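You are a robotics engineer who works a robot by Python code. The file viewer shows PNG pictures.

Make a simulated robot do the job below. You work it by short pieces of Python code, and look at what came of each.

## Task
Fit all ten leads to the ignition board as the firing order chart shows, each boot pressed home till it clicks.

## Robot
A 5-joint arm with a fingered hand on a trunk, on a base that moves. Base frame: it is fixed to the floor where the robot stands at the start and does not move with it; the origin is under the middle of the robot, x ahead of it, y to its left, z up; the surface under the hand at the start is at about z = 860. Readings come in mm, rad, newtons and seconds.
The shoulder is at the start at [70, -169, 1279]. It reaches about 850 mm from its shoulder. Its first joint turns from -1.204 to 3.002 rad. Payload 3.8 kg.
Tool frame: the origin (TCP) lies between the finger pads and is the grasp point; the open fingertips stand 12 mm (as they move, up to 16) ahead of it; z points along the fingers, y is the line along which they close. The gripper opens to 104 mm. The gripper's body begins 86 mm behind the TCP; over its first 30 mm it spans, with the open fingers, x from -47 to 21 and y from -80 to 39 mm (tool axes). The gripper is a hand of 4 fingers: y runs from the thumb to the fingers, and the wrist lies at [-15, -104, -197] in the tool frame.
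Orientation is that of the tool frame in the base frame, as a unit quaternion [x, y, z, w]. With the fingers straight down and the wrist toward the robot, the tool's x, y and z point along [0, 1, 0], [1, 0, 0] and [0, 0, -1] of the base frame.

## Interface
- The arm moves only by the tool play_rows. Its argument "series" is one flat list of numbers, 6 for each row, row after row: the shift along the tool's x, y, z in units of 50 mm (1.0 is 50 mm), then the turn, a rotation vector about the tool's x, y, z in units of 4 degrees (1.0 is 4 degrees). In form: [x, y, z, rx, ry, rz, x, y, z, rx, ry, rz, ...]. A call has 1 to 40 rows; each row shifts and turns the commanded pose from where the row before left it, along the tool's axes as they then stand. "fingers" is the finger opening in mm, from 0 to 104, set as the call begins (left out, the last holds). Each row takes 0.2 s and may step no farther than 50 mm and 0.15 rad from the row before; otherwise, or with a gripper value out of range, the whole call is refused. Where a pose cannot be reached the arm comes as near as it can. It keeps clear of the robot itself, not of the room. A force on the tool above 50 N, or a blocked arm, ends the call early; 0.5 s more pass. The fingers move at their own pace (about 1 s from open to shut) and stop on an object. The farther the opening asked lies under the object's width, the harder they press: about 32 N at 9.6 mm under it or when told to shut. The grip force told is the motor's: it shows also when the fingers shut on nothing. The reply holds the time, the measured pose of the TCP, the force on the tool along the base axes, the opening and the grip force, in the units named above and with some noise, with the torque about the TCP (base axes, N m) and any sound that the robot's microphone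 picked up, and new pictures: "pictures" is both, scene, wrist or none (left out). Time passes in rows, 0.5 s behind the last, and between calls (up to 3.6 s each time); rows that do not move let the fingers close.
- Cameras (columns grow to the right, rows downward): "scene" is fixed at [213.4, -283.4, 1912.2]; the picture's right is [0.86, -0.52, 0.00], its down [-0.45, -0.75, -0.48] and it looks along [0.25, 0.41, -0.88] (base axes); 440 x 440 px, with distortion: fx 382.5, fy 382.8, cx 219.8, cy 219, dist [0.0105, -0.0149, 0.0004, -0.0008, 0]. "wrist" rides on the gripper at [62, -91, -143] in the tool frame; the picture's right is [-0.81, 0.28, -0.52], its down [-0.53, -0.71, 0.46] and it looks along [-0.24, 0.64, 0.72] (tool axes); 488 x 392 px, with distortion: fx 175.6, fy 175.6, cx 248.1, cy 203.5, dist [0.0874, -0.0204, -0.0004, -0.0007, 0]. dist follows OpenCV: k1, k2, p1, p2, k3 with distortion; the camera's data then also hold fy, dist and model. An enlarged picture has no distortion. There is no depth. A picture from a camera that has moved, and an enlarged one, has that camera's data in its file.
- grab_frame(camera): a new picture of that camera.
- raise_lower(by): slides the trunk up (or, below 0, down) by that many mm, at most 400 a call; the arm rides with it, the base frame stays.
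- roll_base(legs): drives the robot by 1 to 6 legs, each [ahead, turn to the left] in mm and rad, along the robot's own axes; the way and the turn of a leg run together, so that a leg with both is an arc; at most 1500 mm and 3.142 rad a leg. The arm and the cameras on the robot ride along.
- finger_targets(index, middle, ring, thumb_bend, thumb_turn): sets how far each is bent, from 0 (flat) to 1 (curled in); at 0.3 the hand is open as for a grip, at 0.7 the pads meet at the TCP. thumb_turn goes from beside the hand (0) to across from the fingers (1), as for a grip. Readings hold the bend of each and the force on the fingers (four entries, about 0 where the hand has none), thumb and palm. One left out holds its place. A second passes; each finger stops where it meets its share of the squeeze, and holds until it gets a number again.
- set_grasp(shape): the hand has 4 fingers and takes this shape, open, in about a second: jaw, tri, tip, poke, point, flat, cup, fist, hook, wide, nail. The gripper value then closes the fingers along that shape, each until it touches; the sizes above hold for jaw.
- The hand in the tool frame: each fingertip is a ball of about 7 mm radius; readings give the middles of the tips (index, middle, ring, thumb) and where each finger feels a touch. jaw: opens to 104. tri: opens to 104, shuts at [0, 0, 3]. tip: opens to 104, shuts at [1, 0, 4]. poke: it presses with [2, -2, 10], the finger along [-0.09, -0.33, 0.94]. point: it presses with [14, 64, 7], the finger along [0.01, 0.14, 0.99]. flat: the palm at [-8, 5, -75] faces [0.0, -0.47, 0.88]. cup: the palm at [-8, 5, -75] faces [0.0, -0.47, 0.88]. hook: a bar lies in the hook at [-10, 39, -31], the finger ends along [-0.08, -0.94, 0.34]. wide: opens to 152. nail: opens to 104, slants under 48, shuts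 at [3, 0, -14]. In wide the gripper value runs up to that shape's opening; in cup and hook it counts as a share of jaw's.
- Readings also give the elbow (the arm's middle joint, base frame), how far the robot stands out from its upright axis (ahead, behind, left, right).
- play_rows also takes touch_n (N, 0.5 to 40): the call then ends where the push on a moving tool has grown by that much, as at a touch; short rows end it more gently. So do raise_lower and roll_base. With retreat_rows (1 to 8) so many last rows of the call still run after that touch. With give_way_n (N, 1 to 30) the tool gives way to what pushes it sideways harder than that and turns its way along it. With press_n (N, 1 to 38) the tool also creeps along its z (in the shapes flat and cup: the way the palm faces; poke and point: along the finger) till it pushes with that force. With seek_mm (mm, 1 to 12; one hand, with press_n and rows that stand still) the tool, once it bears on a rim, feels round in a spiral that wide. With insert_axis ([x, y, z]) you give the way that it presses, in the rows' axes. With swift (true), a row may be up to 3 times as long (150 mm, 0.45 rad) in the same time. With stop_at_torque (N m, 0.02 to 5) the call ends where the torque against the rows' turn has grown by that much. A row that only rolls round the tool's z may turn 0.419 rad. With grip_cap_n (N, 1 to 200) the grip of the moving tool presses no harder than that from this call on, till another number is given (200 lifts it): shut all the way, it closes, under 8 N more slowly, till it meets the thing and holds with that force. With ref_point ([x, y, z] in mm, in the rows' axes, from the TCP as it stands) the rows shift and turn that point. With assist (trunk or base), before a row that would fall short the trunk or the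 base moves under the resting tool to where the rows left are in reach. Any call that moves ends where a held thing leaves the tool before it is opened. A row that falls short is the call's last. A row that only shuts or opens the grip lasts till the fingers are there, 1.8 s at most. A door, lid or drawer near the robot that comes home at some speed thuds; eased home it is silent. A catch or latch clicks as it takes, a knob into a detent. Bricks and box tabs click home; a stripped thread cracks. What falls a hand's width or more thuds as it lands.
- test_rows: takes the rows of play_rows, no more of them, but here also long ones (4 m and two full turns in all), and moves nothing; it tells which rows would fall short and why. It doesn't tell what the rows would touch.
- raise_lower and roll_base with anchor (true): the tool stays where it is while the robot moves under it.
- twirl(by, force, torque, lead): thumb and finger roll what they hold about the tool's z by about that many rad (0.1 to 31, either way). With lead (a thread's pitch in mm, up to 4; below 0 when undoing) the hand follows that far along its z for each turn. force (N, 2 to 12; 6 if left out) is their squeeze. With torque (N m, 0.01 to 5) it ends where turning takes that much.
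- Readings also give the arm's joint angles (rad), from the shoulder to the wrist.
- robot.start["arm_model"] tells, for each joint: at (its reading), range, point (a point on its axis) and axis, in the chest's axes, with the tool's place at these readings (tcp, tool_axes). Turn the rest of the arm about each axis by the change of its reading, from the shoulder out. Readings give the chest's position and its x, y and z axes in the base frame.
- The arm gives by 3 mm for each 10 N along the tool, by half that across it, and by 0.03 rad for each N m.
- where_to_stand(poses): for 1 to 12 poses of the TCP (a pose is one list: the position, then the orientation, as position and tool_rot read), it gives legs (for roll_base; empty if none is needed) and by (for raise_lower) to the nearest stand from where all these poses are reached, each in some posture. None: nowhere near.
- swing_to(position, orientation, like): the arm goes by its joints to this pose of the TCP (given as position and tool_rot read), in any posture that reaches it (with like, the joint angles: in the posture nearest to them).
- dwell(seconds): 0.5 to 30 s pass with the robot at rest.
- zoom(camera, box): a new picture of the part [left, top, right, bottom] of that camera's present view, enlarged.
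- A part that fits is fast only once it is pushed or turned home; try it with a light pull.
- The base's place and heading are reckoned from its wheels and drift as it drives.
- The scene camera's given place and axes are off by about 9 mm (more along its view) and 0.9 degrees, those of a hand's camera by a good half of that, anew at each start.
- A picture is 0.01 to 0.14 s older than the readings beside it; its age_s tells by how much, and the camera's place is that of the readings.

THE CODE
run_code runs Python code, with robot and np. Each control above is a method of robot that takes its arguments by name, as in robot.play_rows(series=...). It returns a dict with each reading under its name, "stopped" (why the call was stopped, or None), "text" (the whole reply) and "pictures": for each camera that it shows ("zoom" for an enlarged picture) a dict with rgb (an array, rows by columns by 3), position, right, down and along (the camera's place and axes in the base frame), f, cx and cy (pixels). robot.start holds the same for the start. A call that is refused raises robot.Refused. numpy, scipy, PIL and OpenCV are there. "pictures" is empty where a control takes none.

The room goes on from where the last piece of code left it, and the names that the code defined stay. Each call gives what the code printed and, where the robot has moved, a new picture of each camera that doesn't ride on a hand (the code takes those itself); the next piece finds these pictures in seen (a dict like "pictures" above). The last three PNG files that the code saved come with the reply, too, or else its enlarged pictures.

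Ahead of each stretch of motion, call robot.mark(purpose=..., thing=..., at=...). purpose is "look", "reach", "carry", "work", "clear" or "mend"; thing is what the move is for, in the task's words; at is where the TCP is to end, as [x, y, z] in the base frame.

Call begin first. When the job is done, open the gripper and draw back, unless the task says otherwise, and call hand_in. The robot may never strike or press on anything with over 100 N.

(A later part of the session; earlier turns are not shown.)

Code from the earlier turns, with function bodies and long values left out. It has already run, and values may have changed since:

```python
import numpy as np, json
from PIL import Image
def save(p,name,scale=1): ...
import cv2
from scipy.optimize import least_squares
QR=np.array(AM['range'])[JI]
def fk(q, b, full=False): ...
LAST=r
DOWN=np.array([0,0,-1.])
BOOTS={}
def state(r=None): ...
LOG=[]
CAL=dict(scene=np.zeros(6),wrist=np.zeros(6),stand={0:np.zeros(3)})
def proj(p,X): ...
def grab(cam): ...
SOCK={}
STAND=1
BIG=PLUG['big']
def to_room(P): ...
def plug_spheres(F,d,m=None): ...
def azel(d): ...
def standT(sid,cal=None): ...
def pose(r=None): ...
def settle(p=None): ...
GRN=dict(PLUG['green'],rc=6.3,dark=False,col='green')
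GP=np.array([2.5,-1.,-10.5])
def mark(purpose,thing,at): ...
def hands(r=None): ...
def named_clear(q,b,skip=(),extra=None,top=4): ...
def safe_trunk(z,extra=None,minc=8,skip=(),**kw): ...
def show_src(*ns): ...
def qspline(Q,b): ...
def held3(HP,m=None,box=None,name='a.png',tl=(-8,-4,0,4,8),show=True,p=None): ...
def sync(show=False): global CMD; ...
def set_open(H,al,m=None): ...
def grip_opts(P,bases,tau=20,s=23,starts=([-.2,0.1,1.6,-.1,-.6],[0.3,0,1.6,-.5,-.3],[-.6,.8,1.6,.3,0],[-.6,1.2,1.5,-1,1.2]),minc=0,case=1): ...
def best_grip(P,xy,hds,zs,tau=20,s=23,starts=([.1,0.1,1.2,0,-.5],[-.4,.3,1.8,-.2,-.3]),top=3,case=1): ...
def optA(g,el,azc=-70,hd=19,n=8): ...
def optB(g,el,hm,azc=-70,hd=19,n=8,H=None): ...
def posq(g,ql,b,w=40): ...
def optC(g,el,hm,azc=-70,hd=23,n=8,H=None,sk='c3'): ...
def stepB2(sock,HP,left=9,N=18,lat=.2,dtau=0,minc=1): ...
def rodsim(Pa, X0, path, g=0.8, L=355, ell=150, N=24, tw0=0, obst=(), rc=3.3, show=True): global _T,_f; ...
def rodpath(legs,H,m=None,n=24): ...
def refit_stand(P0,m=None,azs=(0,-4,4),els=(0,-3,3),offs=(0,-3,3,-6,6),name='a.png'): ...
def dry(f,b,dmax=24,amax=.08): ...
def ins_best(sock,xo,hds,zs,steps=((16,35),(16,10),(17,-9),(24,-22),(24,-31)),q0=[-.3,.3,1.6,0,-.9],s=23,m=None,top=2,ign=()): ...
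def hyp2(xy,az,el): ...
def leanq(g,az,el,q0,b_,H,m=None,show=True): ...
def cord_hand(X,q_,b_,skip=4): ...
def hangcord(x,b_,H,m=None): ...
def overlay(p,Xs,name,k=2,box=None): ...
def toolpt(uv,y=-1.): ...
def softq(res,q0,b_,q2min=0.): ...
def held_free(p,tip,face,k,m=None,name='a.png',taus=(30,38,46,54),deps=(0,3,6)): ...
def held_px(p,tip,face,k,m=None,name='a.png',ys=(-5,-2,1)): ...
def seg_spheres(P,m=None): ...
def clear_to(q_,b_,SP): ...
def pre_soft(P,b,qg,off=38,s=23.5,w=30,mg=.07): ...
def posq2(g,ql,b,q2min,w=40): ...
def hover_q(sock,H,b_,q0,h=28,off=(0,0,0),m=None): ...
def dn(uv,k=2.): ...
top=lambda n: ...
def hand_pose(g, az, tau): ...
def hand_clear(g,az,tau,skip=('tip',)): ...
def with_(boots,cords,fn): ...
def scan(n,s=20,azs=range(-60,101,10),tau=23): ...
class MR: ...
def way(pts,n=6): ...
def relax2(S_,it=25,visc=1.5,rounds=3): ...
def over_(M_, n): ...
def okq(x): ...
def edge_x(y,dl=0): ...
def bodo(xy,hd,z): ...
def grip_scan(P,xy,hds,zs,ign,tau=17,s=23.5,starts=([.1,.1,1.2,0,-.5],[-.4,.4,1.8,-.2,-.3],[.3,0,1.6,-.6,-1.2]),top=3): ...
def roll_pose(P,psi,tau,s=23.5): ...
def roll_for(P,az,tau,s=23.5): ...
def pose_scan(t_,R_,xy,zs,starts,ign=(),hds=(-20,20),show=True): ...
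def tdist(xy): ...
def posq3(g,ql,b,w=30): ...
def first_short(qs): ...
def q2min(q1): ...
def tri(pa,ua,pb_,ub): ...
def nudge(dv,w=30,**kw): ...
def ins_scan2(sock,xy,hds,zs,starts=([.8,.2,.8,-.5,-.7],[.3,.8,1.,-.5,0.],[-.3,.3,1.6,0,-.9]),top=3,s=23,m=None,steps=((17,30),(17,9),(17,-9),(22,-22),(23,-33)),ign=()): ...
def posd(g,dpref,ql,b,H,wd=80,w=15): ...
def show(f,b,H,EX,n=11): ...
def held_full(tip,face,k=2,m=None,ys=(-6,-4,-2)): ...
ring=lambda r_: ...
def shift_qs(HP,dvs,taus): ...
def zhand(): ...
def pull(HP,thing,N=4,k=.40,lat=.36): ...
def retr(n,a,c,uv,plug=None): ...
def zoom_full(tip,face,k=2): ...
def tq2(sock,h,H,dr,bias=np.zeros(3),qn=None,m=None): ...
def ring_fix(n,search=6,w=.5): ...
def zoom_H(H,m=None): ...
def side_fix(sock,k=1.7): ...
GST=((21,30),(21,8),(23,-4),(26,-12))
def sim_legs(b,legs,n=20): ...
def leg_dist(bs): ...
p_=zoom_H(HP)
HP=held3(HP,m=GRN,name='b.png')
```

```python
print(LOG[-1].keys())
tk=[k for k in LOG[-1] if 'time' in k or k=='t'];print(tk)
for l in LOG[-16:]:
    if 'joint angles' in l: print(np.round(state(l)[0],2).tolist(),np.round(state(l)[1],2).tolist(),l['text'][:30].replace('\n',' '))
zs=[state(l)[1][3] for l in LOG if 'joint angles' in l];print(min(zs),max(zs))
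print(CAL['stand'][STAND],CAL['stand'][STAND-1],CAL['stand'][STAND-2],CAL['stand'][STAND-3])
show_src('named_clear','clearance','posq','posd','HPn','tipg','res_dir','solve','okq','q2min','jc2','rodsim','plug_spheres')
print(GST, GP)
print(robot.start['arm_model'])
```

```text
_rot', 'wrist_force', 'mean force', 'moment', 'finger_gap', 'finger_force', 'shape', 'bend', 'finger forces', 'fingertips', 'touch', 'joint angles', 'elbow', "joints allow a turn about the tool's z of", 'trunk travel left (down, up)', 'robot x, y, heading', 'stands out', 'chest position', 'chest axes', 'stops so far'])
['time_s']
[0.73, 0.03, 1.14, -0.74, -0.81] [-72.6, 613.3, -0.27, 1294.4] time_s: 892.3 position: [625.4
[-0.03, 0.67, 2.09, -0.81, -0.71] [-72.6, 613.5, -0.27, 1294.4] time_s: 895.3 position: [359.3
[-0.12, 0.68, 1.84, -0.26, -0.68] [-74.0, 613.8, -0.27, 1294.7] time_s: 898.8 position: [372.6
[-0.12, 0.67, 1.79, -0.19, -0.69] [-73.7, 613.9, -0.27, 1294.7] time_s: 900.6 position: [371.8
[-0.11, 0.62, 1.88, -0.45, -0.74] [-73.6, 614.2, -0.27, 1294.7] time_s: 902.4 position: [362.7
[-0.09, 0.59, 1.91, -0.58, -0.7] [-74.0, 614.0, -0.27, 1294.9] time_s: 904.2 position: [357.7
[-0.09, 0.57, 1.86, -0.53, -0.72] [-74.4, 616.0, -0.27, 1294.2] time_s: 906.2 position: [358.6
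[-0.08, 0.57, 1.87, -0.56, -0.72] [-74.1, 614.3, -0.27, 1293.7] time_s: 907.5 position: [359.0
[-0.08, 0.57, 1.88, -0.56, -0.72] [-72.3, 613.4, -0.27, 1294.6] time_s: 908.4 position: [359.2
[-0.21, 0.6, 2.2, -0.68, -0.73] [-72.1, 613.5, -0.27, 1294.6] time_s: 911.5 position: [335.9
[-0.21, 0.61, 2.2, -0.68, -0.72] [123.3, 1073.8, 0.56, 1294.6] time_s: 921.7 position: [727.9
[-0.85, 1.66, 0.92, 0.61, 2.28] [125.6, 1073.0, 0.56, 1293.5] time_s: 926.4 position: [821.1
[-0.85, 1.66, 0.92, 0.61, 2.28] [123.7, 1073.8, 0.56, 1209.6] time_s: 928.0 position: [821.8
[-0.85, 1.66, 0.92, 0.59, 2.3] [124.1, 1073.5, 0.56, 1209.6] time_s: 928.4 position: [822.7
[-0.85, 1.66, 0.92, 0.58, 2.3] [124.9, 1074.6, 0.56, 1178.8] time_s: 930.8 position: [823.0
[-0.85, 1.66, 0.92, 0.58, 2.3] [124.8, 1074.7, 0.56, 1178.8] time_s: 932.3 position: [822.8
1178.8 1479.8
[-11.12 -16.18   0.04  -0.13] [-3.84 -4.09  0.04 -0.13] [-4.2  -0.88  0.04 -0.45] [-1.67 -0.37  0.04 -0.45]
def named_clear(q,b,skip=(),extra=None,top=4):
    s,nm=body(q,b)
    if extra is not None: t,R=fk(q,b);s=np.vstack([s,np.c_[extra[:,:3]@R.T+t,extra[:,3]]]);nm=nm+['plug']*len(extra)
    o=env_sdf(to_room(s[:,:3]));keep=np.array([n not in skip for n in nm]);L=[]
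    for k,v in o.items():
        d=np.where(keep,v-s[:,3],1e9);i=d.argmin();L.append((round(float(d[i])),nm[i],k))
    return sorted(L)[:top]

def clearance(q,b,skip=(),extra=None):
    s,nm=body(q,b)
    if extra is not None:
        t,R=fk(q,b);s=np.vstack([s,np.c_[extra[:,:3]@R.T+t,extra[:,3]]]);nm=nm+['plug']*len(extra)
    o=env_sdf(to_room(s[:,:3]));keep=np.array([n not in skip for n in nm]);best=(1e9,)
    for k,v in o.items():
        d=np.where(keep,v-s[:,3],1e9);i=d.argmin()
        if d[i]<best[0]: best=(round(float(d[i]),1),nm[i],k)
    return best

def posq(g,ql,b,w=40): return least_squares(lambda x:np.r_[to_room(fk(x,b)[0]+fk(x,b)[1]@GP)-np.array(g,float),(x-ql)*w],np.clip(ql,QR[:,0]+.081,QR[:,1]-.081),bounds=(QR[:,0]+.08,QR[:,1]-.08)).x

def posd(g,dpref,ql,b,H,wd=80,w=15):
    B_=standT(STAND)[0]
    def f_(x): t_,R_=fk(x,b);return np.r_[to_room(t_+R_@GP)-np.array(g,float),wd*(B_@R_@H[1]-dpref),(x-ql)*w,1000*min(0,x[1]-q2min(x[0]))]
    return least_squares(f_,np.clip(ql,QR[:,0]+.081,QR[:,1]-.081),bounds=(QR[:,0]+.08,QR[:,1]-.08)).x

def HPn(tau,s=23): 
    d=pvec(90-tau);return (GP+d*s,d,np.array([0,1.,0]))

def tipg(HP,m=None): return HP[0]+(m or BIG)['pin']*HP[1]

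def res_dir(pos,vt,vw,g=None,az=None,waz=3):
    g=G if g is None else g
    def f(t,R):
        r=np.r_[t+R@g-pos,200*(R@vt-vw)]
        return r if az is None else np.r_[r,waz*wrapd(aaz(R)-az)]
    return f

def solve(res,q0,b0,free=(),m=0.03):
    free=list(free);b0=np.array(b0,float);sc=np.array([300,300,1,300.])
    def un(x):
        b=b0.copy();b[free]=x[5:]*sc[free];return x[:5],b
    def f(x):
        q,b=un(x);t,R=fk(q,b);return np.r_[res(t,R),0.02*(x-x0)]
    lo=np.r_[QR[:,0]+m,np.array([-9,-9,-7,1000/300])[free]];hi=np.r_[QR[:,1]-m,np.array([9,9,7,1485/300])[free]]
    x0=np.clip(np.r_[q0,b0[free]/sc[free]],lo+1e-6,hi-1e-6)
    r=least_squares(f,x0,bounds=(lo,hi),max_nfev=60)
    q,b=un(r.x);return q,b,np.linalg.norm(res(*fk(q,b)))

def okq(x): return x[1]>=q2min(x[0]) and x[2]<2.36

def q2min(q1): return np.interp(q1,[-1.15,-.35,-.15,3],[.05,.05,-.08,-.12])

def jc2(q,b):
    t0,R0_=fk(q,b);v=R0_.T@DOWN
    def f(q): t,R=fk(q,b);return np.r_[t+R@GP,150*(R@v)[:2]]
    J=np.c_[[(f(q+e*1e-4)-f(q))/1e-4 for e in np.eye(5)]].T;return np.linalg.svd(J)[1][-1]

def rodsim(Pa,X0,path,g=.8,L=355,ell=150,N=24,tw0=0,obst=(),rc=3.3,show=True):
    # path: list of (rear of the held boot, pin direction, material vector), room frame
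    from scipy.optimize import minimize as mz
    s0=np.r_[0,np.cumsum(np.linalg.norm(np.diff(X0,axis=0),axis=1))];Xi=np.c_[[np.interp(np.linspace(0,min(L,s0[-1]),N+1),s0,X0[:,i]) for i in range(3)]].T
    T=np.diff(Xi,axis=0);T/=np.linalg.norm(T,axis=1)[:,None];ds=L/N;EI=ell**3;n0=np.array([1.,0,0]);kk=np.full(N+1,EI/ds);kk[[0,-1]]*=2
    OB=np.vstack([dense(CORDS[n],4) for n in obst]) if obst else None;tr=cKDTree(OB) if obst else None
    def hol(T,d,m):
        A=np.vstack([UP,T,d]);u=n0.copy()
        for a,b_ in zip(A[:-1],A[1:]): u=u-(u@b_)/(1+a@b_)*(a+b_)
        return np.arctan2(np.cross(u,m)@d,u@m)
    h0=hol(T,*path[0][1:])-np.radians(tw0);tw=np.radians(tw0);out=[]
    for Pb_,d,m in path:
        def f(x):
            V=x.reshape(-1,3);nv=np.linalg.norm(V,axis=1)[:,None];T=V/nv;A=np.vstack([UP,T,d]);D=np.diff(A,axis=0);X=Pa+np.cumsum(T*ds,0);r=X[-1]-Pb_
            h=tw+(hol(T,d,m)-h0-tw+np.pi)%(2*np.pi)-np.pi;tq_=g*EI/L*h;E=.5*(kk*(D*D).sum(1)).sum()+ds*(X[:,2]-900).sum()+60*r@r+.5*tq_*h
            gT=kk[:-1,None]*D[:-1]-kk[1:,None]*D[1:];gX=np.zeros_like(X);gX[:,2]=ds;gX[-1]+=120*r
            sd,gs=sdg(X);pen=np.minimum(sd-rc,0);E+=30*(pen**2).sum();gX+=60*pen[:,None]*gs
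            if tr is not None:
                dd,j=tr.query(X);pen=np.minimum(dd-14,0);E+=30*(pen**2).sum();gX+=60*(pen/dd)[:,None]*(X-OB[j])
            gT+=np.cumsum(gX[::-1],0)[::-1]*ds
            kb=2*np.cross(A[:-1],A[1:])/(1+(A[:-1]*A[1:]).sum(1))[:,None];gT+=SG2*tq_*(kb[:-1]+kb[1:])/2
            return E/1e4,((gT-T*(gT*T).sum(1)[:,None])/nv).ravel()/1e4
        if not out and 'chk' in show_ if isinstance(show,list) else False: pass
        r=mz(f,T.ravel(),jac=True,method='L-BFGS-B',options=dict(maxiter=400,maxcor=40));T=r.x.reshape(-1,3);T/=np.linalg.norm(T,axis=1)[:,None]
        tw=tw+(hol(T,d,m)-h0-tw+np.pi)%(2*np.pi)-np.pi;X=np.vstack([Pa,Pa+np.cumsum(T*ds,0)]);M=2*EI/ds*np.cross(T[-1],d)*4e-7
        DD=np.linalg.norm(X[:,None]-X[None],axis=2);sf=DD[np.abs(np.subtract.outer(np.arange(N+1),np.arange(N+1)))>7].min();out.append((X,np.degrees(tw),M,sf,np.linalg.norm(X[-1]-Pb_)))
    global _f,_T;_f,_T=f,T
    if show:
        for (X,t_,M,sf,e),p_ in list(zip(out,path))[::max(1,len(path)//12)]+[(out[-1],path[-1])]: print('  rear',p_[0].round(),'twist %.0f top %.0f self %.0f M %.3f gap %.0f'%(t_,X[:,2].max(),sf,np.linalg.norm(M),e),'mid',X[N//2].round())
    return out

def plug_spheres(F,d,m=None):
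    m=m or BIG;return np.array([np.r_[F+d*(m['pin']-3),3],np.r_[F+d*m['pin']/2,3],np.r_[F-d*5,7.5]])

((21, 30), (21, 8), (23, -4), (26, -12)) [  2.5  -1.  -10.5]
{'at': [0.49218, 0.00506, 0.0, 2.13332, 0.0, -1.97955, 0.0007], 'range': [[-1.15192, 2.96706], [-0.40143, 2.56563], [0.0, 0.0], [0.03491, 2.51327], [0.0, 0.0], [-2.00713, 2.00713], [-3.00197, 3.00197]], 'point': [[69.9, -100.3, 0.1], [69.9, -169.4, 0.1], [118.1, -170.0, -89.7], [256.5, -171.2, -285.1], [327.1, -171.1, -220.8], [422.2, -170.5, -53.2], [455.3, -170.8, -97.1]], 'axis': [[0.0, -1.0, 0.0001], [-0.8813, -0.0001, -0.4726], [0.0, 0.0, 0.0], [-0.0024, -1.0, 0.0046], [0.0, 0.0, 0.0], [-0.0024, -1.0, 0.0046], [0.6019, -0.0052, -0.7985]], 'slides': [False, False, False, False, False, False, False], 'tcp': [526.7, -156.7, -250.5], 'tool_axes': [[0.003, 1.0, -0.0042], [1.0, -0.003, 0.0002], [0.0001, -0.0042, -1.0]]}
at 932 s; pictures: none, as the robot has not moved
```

```python
GRN['rp']=2.6
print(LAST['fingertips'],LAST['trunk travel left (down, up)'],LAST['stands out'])
show_src('env_sdf','body')
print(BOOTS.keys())
for xy in [(-130,-330),(-60,-300),(-100,-420),(-200,-200),(-60,-400),(-130,-260)]:
    print(xy,'gc');o=ins_scan2(SOCK['gc'],xy,[64,68,72,76,80],[1440,1470],starts=([-.45,.55,1.5,.1,-.75],),top=2,s=22.3,m=GRN,steps=((24,30),(24,8),(24,-4),(26,-11)))
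```

```text
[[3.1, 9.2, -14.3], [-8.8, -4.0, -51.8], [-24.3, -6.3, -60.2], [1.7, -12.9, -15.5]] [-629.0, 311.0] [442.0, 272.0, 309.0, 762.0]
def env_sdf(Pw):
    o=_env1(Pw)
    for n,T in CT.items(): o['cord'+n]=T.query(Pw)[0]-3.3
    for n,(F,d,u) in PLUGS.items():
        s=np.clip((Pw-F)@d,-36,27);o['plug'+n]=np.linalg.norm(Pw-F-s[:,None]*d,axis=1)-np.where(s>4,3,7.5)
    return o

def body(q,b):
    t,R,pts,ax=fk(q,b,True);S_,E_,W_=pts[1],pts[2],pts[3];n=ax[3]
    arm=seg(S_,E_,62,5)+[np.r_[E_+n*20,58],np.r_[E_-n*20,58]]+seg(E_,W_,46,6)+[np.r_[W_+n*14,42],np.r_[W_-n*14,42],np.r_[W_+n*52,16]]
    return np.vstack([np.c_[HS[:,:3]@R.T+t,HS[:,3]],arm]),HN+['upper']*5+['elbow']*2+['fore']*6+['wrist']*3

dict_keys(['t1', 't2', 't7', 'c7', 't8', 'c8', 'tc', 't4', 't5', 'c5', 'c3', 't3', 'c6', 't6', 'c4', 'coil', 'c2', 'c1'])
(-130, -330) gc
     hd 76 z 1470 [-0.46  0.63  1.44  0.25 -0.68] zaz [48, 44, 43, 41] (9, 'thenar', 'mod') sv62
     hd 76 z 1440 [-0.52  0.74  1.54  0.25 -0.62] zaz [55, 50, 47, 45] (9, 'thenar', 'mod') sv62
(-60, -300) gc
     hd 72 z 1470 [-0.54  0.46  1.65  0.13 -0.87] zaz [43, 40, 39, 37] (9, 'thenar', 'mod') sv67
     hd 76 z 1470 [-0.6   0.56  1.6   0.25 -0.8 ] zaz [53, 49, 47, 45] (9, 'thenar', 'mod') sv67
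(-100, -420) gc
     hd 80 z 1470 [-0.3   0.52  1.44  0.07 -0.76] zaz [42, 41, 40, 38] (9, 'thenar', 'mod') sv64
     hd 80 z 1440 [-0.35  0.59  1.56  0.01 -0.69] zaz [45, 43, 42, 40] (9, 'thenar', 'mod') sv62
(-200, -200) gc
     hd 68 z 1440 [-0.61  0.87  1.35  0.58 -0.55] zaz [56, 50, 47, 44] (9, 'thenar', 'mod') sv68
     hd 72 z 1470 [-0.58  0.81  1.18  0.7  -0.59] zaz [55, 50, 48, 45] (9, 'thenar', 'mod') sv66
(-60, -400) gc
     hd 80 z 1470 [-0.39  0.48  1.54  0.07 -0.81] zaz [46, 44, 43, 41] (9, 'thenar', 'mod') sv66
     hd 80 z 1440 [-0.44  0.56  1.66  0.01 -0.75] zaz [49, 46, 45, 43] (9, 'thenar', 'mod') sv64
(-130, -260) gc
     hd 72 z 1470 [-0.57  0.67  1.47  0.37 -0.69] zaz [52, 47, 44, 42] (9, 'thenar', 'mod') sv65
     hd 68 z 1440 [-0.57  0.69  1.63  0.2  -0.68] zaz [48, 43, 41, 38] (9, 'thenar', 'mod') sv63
at 932 s; pictures: none, as the robot has not moved
```

```python
show_src('_env1','hangcord','grip_scan','over2','feed2','stepA2','stepB2','pull','snapped','tq2','tq')
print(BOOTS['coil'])
for xy,hd in [((-130,-330),76),((-60,-300),73),((-100,-420),80),((-60,-400),79),((-130,-260),71)]:
    print(xy,'gm');o=ins_scan2(SOCK['gm'],xy,[hd],[1410,1440,1470],starts=([-.45,.55,1.5,.1,-.75],),top=3,s=22.3,m=GRN,steps=((20,30),(20,8),(23,-4),(25,-11)))
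    print('   free');o=ins_scan2(np.array([230,0,880.]),xy,[hd],[1410,1440,1470],starts=([-.45,.55,1.5,.1,-.75],),top=3,s=22.3,m=GRN,steps=((20,0),))
```

```text
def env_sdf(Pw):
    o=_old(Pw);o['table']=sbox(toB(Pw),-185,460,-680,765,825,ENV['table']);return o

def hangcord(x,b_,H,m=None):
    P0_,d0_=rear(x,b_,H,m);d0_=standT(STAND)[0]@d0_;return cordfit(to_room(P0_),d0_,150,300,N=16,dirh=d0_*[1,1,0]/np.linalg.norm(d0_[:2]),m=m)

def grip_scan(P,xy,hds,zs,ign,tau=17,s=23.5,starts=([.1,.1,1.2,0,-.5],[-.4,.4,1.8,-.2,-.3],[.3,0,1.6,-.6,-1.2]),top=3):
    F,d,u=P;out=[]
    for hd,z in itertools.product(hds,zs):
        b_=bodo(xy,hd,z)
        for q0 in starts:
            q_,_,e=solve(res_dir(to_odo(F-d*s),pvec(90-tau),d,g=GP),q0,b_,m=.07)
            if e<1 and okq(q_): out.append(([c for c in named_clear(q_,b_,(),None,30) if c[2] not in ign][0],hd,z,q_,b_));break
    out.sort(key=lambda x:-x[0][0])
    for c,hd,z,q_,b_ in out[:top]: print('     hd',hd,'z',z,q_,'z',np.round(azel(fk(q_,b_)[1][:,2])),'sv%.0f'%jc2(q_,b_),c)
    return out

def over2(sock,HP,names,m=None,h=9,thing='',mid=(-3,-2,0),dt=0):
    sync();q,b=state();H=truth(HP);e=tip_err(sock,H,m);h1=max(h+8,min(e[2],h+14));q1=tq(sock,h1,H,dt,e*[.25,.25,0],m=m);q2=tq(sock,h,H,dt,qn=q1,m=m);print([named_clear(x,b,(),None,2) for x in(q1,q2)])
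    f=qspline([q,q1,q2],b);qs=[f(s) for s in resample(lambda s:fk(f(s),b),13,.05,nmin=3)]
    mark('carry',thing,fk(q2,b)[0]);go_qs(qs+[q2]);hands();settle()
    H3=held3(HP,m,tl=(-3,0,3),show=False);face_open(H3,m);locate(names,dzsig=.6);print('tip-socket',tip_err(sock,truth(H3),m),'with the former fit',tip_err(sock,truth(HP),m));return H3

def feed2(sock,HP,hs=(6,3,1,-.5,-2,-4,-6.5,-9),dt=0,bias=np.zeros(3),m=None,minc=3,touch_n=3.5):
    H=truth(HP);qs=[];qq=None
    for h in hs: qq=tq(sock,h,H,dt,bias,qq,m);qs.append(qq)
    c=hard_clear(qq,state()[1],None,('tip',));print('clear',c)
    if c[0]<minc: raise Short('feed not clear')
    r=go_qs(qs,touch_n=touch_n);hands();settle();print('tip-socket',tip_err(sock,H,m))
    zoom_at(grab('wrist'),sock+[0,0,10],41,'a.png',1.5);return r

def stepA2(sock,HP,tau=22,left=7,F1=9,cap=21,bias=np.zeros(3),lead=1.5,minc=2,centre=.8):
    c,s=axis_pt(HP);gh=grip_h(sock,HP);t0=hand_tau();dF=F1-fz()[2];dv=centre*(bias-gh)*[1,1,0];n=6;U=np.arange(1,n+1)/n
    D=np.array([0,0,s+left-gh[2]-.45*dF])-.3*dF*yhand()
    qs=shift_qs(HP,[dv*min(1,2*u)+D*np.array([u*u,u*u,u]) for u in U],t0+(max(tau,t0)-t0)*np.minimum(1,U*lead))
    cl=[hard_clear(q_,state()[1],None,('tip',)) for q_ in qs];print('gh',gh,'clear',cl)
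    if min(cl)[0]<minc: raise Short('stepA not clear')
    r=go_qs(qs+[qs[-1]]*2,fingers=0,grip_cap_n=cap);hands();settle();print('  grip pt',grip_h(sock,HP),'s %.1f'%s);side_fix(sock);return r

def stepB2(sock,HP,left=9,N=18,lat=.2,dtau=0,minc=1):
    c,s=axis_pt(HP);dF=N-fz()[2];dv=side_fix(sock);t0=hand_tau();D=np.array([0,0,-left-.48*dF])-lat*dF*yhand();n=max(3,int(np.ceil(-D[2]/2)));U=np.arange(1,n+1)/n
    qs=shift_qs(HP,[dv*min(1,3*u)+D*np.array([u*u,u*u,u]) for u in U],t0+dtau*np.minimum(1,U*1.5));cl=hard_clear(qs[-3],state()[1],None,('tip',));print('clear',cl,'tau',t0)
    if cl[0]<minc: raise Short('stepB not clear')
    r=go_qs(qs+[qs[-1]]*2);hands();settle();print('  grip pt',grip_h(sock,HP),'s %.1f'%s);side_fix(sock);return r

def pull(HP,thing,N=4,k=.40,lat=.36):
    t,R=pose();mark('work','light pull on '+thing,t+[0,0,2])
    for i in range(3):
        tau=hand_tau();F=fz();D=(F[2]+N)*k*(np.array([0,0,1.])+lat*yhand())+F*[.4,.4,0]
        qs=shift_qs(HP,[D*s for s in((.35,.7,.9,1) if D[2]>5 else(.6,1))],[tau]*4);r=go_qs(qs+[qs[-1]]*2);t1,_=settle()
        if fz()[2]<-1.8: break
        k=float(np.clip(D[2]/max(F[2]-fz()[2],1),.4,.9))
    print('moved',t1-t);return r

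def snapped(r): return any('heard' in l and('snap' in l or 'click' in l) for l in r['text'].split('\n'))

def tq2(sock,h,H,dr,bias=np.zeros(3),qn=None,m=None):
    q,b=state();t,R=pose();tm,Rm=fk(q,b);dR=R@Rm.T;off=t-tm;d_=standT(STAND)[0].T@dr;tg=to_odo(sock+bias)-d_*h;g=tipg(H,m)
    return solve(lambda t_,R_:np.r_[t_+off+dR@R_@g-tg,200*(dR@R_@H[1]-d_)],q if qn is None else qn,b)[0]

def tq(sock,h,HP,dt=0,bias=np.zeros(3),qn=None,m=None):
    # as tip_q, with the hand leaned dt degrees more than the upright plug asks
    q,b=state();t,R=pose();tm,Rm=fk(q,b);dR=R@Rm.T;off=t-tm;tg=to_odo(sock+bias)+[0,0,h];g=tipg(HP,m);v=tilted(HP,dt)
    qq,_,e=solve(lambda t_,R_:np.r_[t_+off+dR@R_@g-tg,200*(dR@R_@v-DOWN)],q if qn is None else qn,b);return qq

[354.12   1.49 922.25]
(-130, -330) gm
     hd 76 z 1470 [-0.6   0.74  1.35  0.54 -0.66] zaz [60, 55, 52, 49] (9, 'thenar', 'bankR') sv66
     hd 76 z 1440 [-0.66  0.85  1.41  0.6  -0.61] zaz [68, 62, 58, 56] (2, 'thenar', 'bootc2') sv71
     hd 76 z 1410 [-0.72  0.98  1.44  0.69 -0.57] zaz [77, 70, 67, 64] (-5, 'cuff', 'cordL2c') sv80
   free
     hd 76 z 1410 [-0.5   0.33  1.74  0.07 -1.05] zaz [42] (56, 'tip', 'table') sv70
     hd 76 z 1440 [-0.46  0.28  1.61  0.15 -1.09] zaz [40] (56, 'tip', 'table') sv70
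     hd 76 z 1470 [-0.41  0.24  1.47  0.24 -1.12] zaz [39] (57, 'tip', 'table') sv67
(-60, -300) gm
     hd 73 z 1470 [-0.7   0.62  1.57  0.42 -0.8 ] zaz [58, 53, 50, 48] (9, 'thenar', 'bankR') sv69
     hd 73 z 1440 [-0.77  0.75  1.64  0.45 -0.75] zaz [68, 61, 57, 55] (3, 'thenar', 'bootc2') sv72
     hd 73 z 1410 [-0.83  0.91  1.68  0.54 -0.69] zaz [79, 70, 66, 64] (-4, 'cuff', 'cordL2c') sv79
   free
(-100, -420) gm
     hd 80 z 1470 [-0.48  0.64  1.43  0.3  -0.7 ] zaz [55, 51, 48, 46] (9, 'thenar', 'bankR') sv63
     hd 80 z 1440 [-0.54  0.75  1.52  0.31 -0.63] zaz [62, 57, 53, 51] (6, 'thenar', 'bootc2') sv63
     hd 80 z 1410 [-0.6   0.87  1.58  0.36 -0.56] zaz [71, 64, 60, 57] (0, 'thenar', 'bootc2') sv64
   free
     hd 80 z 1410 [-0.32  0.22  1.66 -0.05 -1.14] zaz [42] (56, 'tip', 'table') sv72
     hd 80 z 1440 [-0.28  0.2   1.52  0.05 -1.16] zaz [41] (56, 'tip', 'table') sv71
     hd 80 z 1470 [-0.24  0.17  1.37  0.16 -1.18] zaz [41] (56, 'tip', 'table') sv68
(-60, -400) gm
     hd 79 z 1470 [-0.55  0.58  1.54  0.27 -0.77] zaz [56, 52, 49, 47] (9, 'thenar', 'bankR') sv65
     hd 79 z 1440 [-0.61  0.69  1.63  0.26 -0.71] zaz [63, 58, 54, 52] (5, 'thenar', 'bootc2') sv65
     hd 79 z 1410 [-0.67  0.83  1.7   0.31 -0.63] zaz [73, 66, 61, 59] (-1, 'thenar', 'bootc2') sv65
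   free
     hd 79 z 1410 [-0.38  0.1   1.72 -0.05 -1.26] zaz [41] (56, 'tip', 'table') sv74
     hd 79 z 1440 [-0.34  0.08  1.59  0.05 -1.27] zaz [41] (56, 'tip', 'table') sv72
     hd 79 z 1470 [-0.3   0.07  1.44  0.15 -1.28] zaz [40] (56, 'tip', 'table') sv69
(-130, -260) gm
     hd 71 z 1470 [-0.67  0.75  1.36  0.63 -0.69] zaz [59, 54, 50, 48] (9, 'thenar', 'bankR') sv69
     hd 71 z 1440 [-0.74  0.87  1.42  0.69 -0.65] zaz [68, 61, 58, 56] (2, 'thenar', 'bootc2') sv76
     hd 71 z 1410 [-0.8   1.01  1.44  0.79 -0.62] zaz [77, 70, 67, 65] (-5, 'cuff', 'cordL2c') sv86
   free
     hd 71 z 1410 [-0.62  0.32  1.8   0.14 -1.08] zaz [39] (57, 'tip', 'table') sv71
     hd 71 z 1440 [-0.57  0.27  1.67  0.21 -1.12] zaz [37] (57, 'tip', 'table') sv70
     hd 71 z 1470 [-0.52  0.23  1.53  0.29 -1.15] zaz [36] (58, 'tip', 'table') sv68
at 932 s; pictures: none, as the robot has not moved
```

```python
bs_=np.array([state(l)[1] for l in LOG if 'joint angles' in l]);print('visited y min',bs_[:,1].min(), np.unique(np.round(bs_[bs_[:,1]<-250][:,:3]/[50,50,.3])*[50,50,.3],axis=0))
bF=bodo((-110,-430),79,1470)
qh=hover_q(SOCK['gc'],HP,bF,[-.3,.52,1.44,.07,-.76],h=28,m=GRN)
def gt(x,b): return fk(x,b)[1].T@DOWN
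def dvec(az,el): return np.array([np.cos(np.radians(az))*np.cos(np.radians(el)),np.sin(np.radians(az))*np.cos(np.radians(el)),np.sin(np.radians(el))])
for g_,az_,el_ in [((230,10,1200),-20,-40),((230,10,1200),-40,-30),((230,10,1200),-60,-30),((200,-50,1200),-40,-20)]:
    x=posd(g_,dvec(az_,el_),qh,bF,HP,wd=200,w=5);t_,R_=fk(x,bF);print(g_,az_,el_,x,'g',gt(x,bF),'d',np.round(azel(standT(STAND)[0]@R_@HP[1])),to_room(t_+R_@GP),okq(x))
print(state()[0],gt(*state()))
```

```text
visited y min -208.2 []
hover [-0.29  0.57  1.54 -0.03 -0.73] 0.0 [ 37. -24.] sv63 [(5, 'curl', 'cordRc'), (15, 'tip', 'bootcoil'), (47, 'thenar', 'mod')]
(230, 10, 1200) -20 -40 [-0.02  0.24  2.37 -1.38 -1.97] g [0.65 0.75 0.12] d [-20. -40.] [ 230.32    9.96 1199.83] False
(230, 10, 1200) -40 -30 [ 0.26  0.18  2.26 -1.93 -2.07] g [0.4  0.83 0.4 ] d [-38. -32.] [ 234.47   10.25 1196.34] True
(230, 10, 1200) -60 -30 [ 0.29  0.19  2.18 -1.93 -1.82] g [0.45 0.75 0.49] d [-54. -38.] [ 243.25   13.48 1183.51] True
(200, -50, 1200) -40 -20 [ 0.07  0.2   2.43 -1.93 -2.14] g [0.35 0.86 0.38] d [-33. -28.] [ 222.02  -44.64 1181.07] False
[-0.85  1.66  0.93  0.58  2.3 ] [-0.35 -0.    0.94]
at 932 s; pictures: none, as the robot has not moved
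```

```python
s=grab('scene')
im=np.ascontiguousarray(cv2.resize(s['rgb'].astype(np.uint8),None,fx=2,fy=2))
h_=np.radians(81);c_=np.array([-110,-430.]);a_=np.array([np.cos(h_),np.sin(h_)]);l_=np.array([-np.sin(h_),np.cos(h_)])
pts=[np.r_[c_+a_*u+l_*v,0] for u,v in[(300,309),(300,-309),(-290,-309),(-290,309)]]
uv=proj(s,np.array(pts));print(uv)
cv2.polylines(im,[np.int32(uv*2)],True,(255,0,0),2);Image.fromarray(im).save('a.png')
q0_,b0_=state();b1_=b0_.copy();b1_[3]=1470
EXg=plug_spheres(HP[0],HP[1],GRN)
for g_,az_,el_ in [((210,100,1150),-20,-45),((210,100,1150),-35,-35),((210,150,1150),-20,-45)]:
    qc=posd(g_,dvec(az_,el_),qh,bF,HP,wd=200,w=5);print('qc',qc,gt(qc,bF))
    for s_ in np.linspace(0,1,9):
        x=q0_+(qc-q0_)*s_;t_,R_=fk(x,b1_);print('  ',to_room(t_+R_@GP).round(),x,'g',gt(x,b1_),named_clear(x,b1_,(),EXg,1))
```

```text
[[ 78.81 464.5 ]
 [215.38 404.34]
 [271.39 563.01]
 [114.16 643.19]]
qc [ 0.15  0.08  2.01 -1.2  -2.05] [0.69 0.7  0.19]
   [ 784.  716. 1155.] [-0.85  1.66  0.93  0.58  2.3 ] g [-0.35 -0.    0.94] [(248, 'wrist', 'chart')]
   [ 761.  708. 1095.] [-0.73  1.46  1.06  0.36  1.75] g [-0.11 -0.19  0.98] [(226, 'plug', 'table')]
   [ 743.  727. 1039.] [-0.6   1.27  1.2   0.14  1.21] g [ 0.18 -0.25  0.95] [(163, 'plug', 'table')]
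   [730. 773. 998.] [-0.48  1.07  1.33 -0.09  0.67] g [ 0.45 -0.2   0.87] [(115, 'plug', 'table')]
   [721. 840. 978.] [-0.35  0.87  1.47 -0.31  0.12] g [ 0.66 -0.06  0.75] [(114, 'plug', 'table')]
   [714. 923. 984.] [-0.23  0.67  1.6  -0.53 -0.42] g [0.78 0.13 0.61] [(168, 'tip', 'table')]
   [ 708. 1013. 1016.] [-0.1   0.47  1.74 -0.75 -0.96] g [0.82 0.34 0.47] [(256, 'plug', 'table')]
   [ 699. 1104. 1073.] [ 0.02  0.28  1.87 -0.97 -1.51] g [0.78 0.53 0.33] [(272, 'elbow', 'table')]
   [ 681. 1188. 1150.] [ 0.15  0.08  2.01 -1.2  -2.05] g [0.69 0.7  0.19] [(309, 'elbow', 'table')]
qc [ 0.37  0.06  1.89 -1.69 -2.16] [0.42 0.78 0.46]
   [ 784.  716. 1155.] [-0.85  1.66  0.93  0.58  2.3 ] g [-0.35 -0.    0.94] [(248, 'wrist', 'chart')]
   [ 777.  694. 1104.] [-0.7   1.46  1.05  0.29  1.74] g [-0.06 -0.22  0.97] [(234, 'plug', 'table')]
   [ 768.  700. 1052.] [-0.54  1.26  1.17  0.01  1.18] g [ 0.27 -0.27  0.92] [(173, 'plug', 'table')]
   [ 757.  735. 1010.] [-0.39  1.06  1.29 -0.27  0.63] g [ 0.55 -0.16  0.82] [(125, 'plug', 'table')]
   [746. 799. 987.] [-0.24  0.86  1.41 -0.56  0.07] g [0.71 0.06 0.7 ] [(101, 'plug', 'table')]
   [736. 885. 989.] [-0.09  0.66  1.53 -0.84 -0.49] g [0.74 0.32 0.59] [(143, 'plug', 'table')]
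   [ 725.  984. 1018.] [ 0.07  0.46  1.65 -1.13 -1.04] g [0.66 0.55 0.51] [(233, 'plug', 'table')]
   [ 709. 1088. 1073.] [ 0.22  0.26  1.77 -1.41 -1.6 ] g [0.53 0.7  0.48] [(299, 'elbow', 'table')]
   [ 681. 1188. 1150.] [ 0.37  0.06  1.89 -1.69 -2.16] g [0.42 0.78 0.46] [(353, 'elbow', 'table')]
qc [ 0.29  0.05  1.82 -1.17 -2.09] [0.68 0.7  0.21]
   [ 784.  716. 1155.] [-0.85  1.66  0.93  0.58  2.3 ] g [-0.35 -0.    0.94] [(248, 'wrist', 'chart')]
   [ 767.  701. 1101.] [-0.71  1.46  1.04  0.36  1.75] g [-0.1  -0.2   0.97] [(232, 'plug', 'table')]
   [ 755.  714. 1046.] [-0.57  1.26  1.15  0.14  1.2 ] g [ 0.2  -0.27  0.94] [(170, 'plug', 'table')]
   [ 747.  757. 1002.] [-0.42  1.06  1.26 -0.08  0.65] g [ 0.47 -0.22  0.85] [(119, 'plug', 'table')]
   [742. 825. 978.] [-0.28  0.86  1.37 -0.29  0.11] g [ 0.68 -0.07  0.73] [(104, 'plug', 'table')]
   [741. 914. 979.] [-0.14  0.65  1.49 -0.51 -0.44] g [0.79 0.13 0.6 ] [(157, 'tip', 'table')]
   [ 740. 1015. 1009.] [ 0.    0.45  1.6  -0.73 -0.99] g [0.81 0.34 0.47] [(251, 'plug', 'table')]
   [ 734. 1120. 1067.] [ 0.14  0.25  1.71 -0.95 -1.54] g [0.77 0.53 0.34] [(288, 'elbow', 'table')]
   [ 717. 1222. 1150.] [ 0.29  0.05  1.82 -1.17 -2.09] g [0.68 0.7  0.21] [(338, 'elbow', 'table')]
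at 932 s; pictures: a.png
```

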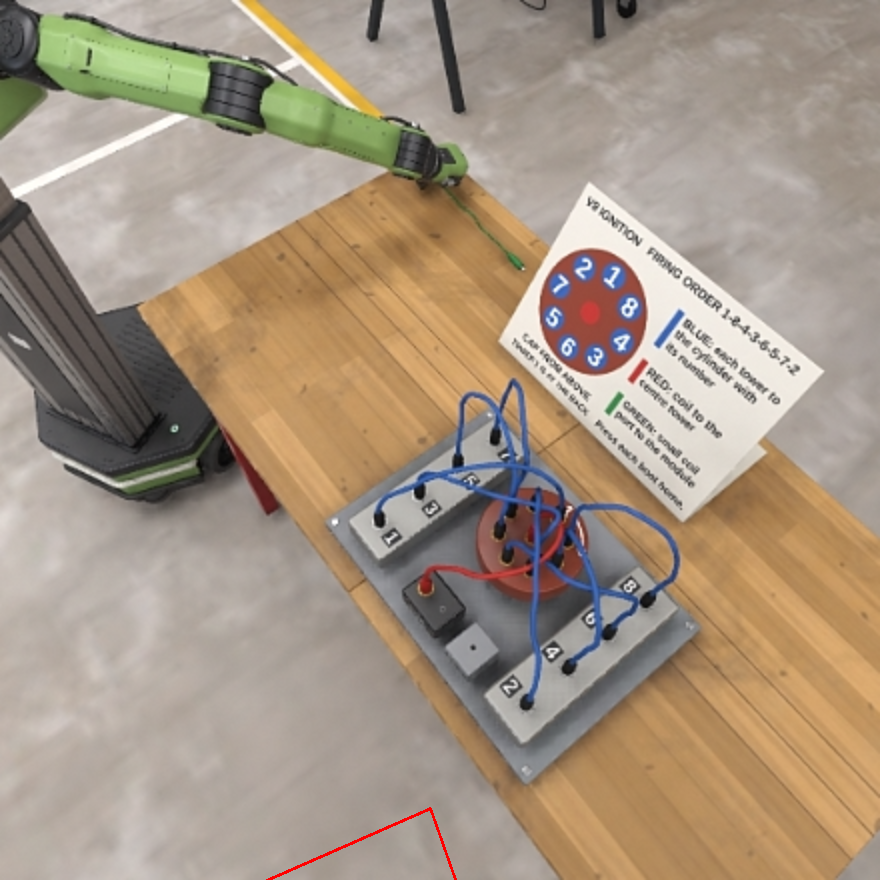

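```python
xy,hd=(-120,-380),76.5
print('gc');o=ins_scan2(SOCK['gc'],xy,[hd,hd+2],[1470],starts=([-.45,.55,1.5,.1,-.75],),top=3,s=22.3,m=GRN,steps=((24,30),(24,8),(24,-4),(26,-11)))
print('gm');o=ins_scan2(SOCK['gm'],xy,[hd,hd+2],[1470],starts=([-.45,.55,1.5,.1,-.75],),top=3,s=22.3,m=GRN,steps=((20,30),(20,8),(23,-4),(25,-11)))
o=ins_scan2(np.array([230,0,880.]),xy,[hd,hd+2],[1470],starts=([-.45,.55,1.5,.1,-.75],),top=3,s=22.3,m=GRN,steps=((20,0),))
bF=bodo(xy,77.5,1470)
qh=hover_q(SOCK['gc'],HP,bF,[-.3,.52,1.44,.07,-.76],h=28,m=GRN)
def posg(p,g,ql,b,wd=150,w=12):
    def f_(x): t_,R_=fk(x,b);return np.r_[to_room(t_+R_@GP)-np.array(p,float),wd*(R_.T@DOWN-g),(x-ql)*w,1000*min(0,x[1]-q2min(x[0])-.03),1000*max(0,x[2]-2.25)]
    return least_squares(f_,np.clip(ql,QR[:,0]+.121,QR[:,1]-.121),bounds=(QR[:,0]+.12,QR[:,1]-.12)).x
qc=posd((235,70,1140),dvec(-25,-45),qh,bF,HP,wd=200,w=5);print('qc',qc,gt(qc,bF))
pc=to_room(fk(qc,b1_)[0]+fk(qc,b1_)[1]@GP);p0=to_room(fk(q0_,b1_)[0]+fk(q0_,b1_)[1]@GP);g0,g1=gt(q0_,b1_),gt(qc,b1_);print(p0,pc)
Q=[q0_]
for s_ in (.25,.5,.75):
    g=g0+(g1-g0)*s_;g/=np.linalg.norm(g);Q.append(posg(p0+(pc-p0)*s_,g,q0_+(qc-q0_)*s_,b1_,wd=80,w=25))
Q.append(qc);fC=qspline(Q,b1_)
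for s_ in np.linspace(0,1,13):
    x=fC(s_);t_,R_=fk(x,b1_);print('  ',to_room(t_+R_@GP).round(),x,'g',gt(x,b1_),okq(x),named_clear(x,b1_,(),EXg,1))
```

```text
gc
     hd 78.5 z 1470 [-0.38  0.58  1.43  0.16 -0.71] zaz [45, 42, 41, 39] (9, 'thenar', 'mod') sv62
     hd 76.5 z 1470 [-0.34  0.54  1.45  0.1  -0.75] zaz [41, 39, 38, 36] (8, 'tip', 'bootcoil') sv63
gm
     hd 78.5 z 1470 [-0.53  0.7   1.38  0.43 -0.67] zaz [58, 54, 50, 48] (9, 'thenar', 'bankR') sv64
     hd 76.5 z 1470 [-0.5   0.66  1.42  0.35 -0.69] zaz [54, 50, 46, 44] (9, 'thenar', 'bankR') sv63
     hd 76.5 z 1470 [-0.29  0.18  1.41  0.17 -1.18] zaz [38] (57, 'tip', 'table') sv68
     hd 78.5 z 1470 [-0.32  0.22  1.42  0.19 -1.14] zaz [40] (56, 'tip', 'table') sv67
hover [-0.41  0.66  1.57  0.09 -0.67] 0.0 [ 41. -24.] sv60 [(7, 'curl', 'cordRc'), (16, 'tip', 'bootcoil'), (46, 'cam', 'bootc2')]
qc [-0.05  0.21  2.18 -1.18 -1.9 ] [0.69 0.7  0.18]
[ 783.81  716.11 1155.31] [ 644.31 1122.68 1139.86]
   [ 784.  716. 1155.] [-0.85  1.66  0.93  0.58  2.3 ] g [-0.35 -0.    0.94] True [(248, 'wrist', 'chart')]
   [ 768.  764. 1161.] [-0.92  1.79  0.96  0.73  1.98] g [-0.21  0.04  0.98] True [(283, 'wrist', 'chart')]
   [ 751.  813. 1151.] [-0.97  1.9   1.06  0.77  1.67] g [-0.09  0.09  0.99] True [(285, 'plug', 'table')]
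   [ 734.  864. 1123.] [-1.    1.98  1.26  0.61  1.34] g [0.07 0.13 0.99] True [(265, 'plug', 'table')]
   [ 716.  907. 1098.] [-0.99  2.    1.53  0.27  1.  ] g [0.3  0.2  0.93] True [(252, 'plug', 'table')]
   [ 712.  929. 1106.] [-0.9   1.93  1.79 -0.15  0.64] g [0.56 0.31 0.77] True [(262, 'plug', 'table')]
   [ 727.  919. 1150.] [-0.74  1.73  1.98 -0.59  0.25] g [0.77 0.42 0.48] True [(290, 'plug', 'table')]
   [ 732.  885. 1188.] [-0.49  1.41  2.08 -0.98 -0.17] g [0.84 0.48 0.25] True [(313, 'plug', 'table')]
   [ 714.  886. 1180.] [-0.24  1.03  2.11 -1.29 -0.58] g [0.81 0.53 0.24] True [(307, 'plug', 'table')]
   [ 693.  952. 1152.] [-0.02  0.68  2.11 -1.47 -0.98] g [0.72 0.6  0.35] True [(283, 'elbow', 'table')]
   [ 676. 1038. 1140.] [ 0.08  0.42  2.11 -1.5  -1.32] g [0.67 0.62 0.41] True [(273, 'upper', 'table')]
   [ 662. 1094. 1137.] [ 0.05  0.28  2.14 -1.38 -1.62] g [0.68 0.65 0.34] True [(275, 'elbow', 'table')]
   [ 644. 1123. 1140.] [-0.05  0.21  2.18 -1.18 -1.9 ] g [0.69 0.7  0.18] True [(269, 'elbow', 'table')]
at 932 s; pictures: none, as the robot has not moved
```

```python
qc=posd((235,90,1130),dvec(-30,-45),qh,bF,HP,wd=200,w=5);print('qc',qc,gt(qc,bF),okq(qc))
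def optpath(qa,qb,b,pen,n=9,ws=60):
    U=np.linspace(0,1,n);Q0=qa+(qb-qa)*U[:,None]
    def f_(x):
        Q=np.vstack([qa,x.reshape(-1,5),qb]);Pp=np.array([fk(q,b)[0] for q in Q])
        return np.r_[ws*4*np.diff(Q,2,axis=0).ravel(),ws*.5*np.diff(Q,axis=0).ravel(),.25*np.diff(Pp,axis=0).ravel(),.5*np.diff(Pp,2,axis=0).ravel(),np.concatenate([pen(q,u) for q,u in zip(Q[1:-1],U[1:-1])])]
    lo=np.tile(QR[:,0]+.1,n-2);hi=np.tile(QR[:,1]-.1,n-2)
    x=least_squares(f_,np.clip(Q0[1:-1].ravel(),lo+1e-3,hi-1e-3),bounds=(lo,hi)).x
    return np.vstack([qa,x.reshape(-1,5),qb])
def pen1(q,u):
    t_,R_=fk(q,b1_);z=(t_+R_@GP)[2];g=R_.T@DOWN
    return np.r_[min(0,z-1115),100*min(0,g[1]-(.9*u-.25)),500*max(0,q[2]-2.25),500*min(0,q[1]-q2min(q[0])-.05)]
Q=optpath(q0_,qc,b1_,pen1);fC=qspline(Q,b1_)
for s_ in np.linspace(0,1,11):
    x=fC(s_);t_,R_=fk(x,b1_);print('  ',to_room(t_+R_@GP).round(),x,'g',gt(x,b1_),okq(x),named_clear(x,b1_,(),EXg,1))
# drive
def plan_back(b,tgt,hd,x0):
    def legs_(x): return [[x[2*i],np.radians(x[2*i+1])] for i in range(len(x)//2)]
    def f_(x):
        bs=sim_legs(b,legs_(x),14);e=bs[-1];td=np.array([tdist(to_room(np.r_[y[:2],0])[:2]) for y in bs])
        return np.r_[to_room(np.r_[e[:2],0])[:2]-tgt,10*(np.degrees(e[2])-hd),.5*np.minimum(0,leg_dist(bs)-355),.5*np.minimum(0,td-np.minimum(312,td[0])),.02*np.array(x[0::2]),.1*np.array(x[1::2])]
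    x=least_squares(f_,x0).x;L=legs_(x);bs=sim_legs(b,L);print(np.round(x),'leg',leg_dist(bs).min().round(),'tdist',min(tdist(to_room(np.r_[y[:2],0])[:2]) for y in bs).round(),to_room(np.r_[bs[-1][:2],0]).round(),np.degrees(bs[-1][2]).round(1));return L,bs
print(to_room(np.r_[b0_[:2],0]),tdist(to_room(np.r_[b0_[:2],0])[:2]))
L2,bs2=plan_back(b1_,np.array([-120,-380]),77.5,[-500,70,-1000,-25])
L3,bs3=plan_back(b1_,np.array([-120,-380]),77.5,[-450,60,-500,0,-550,-15])
```

```text
qc [ 0.04  0.17  2.1  -1.25 -1.92] [0.66 0.71 0.25] True
   [ 784.  716. 1155.] [-0.85  1.66  0.93  0.58  2.3 ] g [-0.35 -0.    0.94] True [(248, 'wrist', 'chart')]
   [ 788.  747. 1135.] [-0.77  1.63  1.11  0.37  1.75] g [-0.03 -0.16  0.99] True [(264, 'plug', 'table')]
   [ 790.  779. 1120.] [-0.69  1.56  1.29  0.16  1.2 ] g [ 0.35 -0.17  0.92] True [(240, 'plug', 'table')]
   [ 786.  814. 1114.] [-0.59  1.46  1.47 -0.05  0.66] g [ 0.64 -0.07  0.76] True [(229, 'plug', 'table')]
   [ 777.  852. 1113.] [-0.49  1.31  1.63 -0.25  0.17] g [0.82 0.08 0.57] True [(231, 'plug', 'table')]
   [ 762.  893. 1113.] [-0.39  1.13  1.76 -0.43 -0.26] g [0.89 0.22 0.41] True [(244, 'plug', 'table')]
   [ 745.  937. 1115.] [-0.29  0.93  1.87 -0.61 -0.65] g [0.89 0.35 0.29] True [(265, 'plug', 'table')]
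   [ 726.  984. 1116.] [-0.19  0.73  1.95 -0.78 -1.  ] g [0.86 0.46 0.23] True [(288, 'elbow', 'table')]
   [ 705. 1034. 1119.] [-0.11  0.53  2.02 -0.94 -1.33] g [0.8  0.56 0.21] True [(265, 'elbow', 'table')]
   [ 683. 1084. 1123.] [-0.03  0.35  2.06 -1.1  -1.63] g [0.73 0.64 0.22] True [(263, 'upper', 'table')]
   [ 659. 1137. 1130.] [ 0.04  0.17  2.1  -1.25 -1.92] g [0.66 0.71 0.25] True [(282, 'elbow', 'table')]
[  74.21 1062.37   -0.13] 367.9517161207844
[-685.   71. -848.  -25.] leg 367.0 tdist 329.0 [-120. -380.   -0.] 77.5
[-444.   54. -540.    9. -531.  -18.] leg 355.0 tdist 314.0 [-120. -380.   -0.] 77.5
at 932 s; pictures: none, as the robot has not moved
```

```python
def pen1(q,u):
    t_,R_=fk(q,b1_);z=(t_+R_@GP)[2];g=R_.T@DOWN
    return np.r_[min(0,z-1115),300*min(0,g[1]-min(1.1*u-.18,.6)),500*max(0,q[2]-2.25),500*min(0,q[1]-q2min(q[0])-.05)]
Q=optpath(q0_,qc,b1_,pen1);fC=qspline(Q,b1_)
for s_ in np.linspace(0,1,11):
    x=fC(s_);t_,R_=fk(x,b1_);print('  ',to_room(t_+R_@GP).round(),x,'g',gt(x,b1_),okq(x))
mark('carry','green lead',pose()[0]+[0,0,291])
sync();r=safe_trunk(1470);hands();settle()
HP1=held3(HP,m=GRN,tl=(-3,0,3),show=False)
save(grab('wrist'),'w.png',1.5)
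```

```text
[ 784.  716. 1155.] [-0.85  1.66  0.93  0.58  2.3 ] g [-0.35 -0.    0.94] True
   [ 787.  741. 1131.] [-0.86  1.7   1.1   0.38  1.7 ] g [ 0.07 -0.08  0.99] True
   [ 788.  767. 1115.] [-0.83  1.69  1.29  0.15  1.07] g [0.48 0.03 0.88] True
   [ 783.  798. 1111.] [-0.74  1.6   1.48 -0.06  0.49] g [0.71 0.2  0.67] True
   [ 771.  834. 1112.] [-0.61  1.43  1.65 -0.26 -0.01] g [0.81 0.36 0.47] True
   [ 754.  875. 1114.] [-0.49  1.23  1.79 -0.45 -0.44] g [0.83 0.47 0.3 ] True
   [ 737.  920. 1115.] [-0.36  1.01  1.89 -0.62 -0.81] g [0.82 0.54 0.2 ] True
   [ 719.  969. 1116.] [-0.25  0.78  1.98 -0.79 -1.13] g [0.78 0.6  0.15] True
   [ 701. 1023. 1119.] [-0.14  0.56  2.04 -0.95 -1.42] g [0.75 0.65 0.16] True
   [ 681. 1078. 1122.] [-0.05  0.36  2.07 -1.1  -1.68] g [0.7  0.68 0.19] True
   [ 659. 1137. 1130.] [ 0.04  0.17  2.1  -1.25 -1.92] g [0.66 0.71 0.25] True
trunk (29, 'tip', 'table')
t936 pos[ 823.4  701.7 1142.6] q[-0.85  1.66  0.92  0.59  2.3 ] b(125.8 1074.2 31.83 z1467.2) F[-0.7, 0.7, -0.4] gap7.1 ff5.9  
  tips [4.0, 9.8, -12.5] [1.7, -12.9, -15.5] ff [4.9, 0.0, 0.0, 0.1, 4.6, 0.0] touch [[3.3, 4.3, -13.3], [3.2, -7.9, -14.5]] M [0.03, 0.01, 0.0]
held s 22.8 axis-GP [ 1.3 -1.8 -3.6] mid -1.5 tau 20.0 dy 0.005 tip [34.69 -2.63 -2.9 ] n 3
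at 938 s; pictures: scene, a.png, w.png
```

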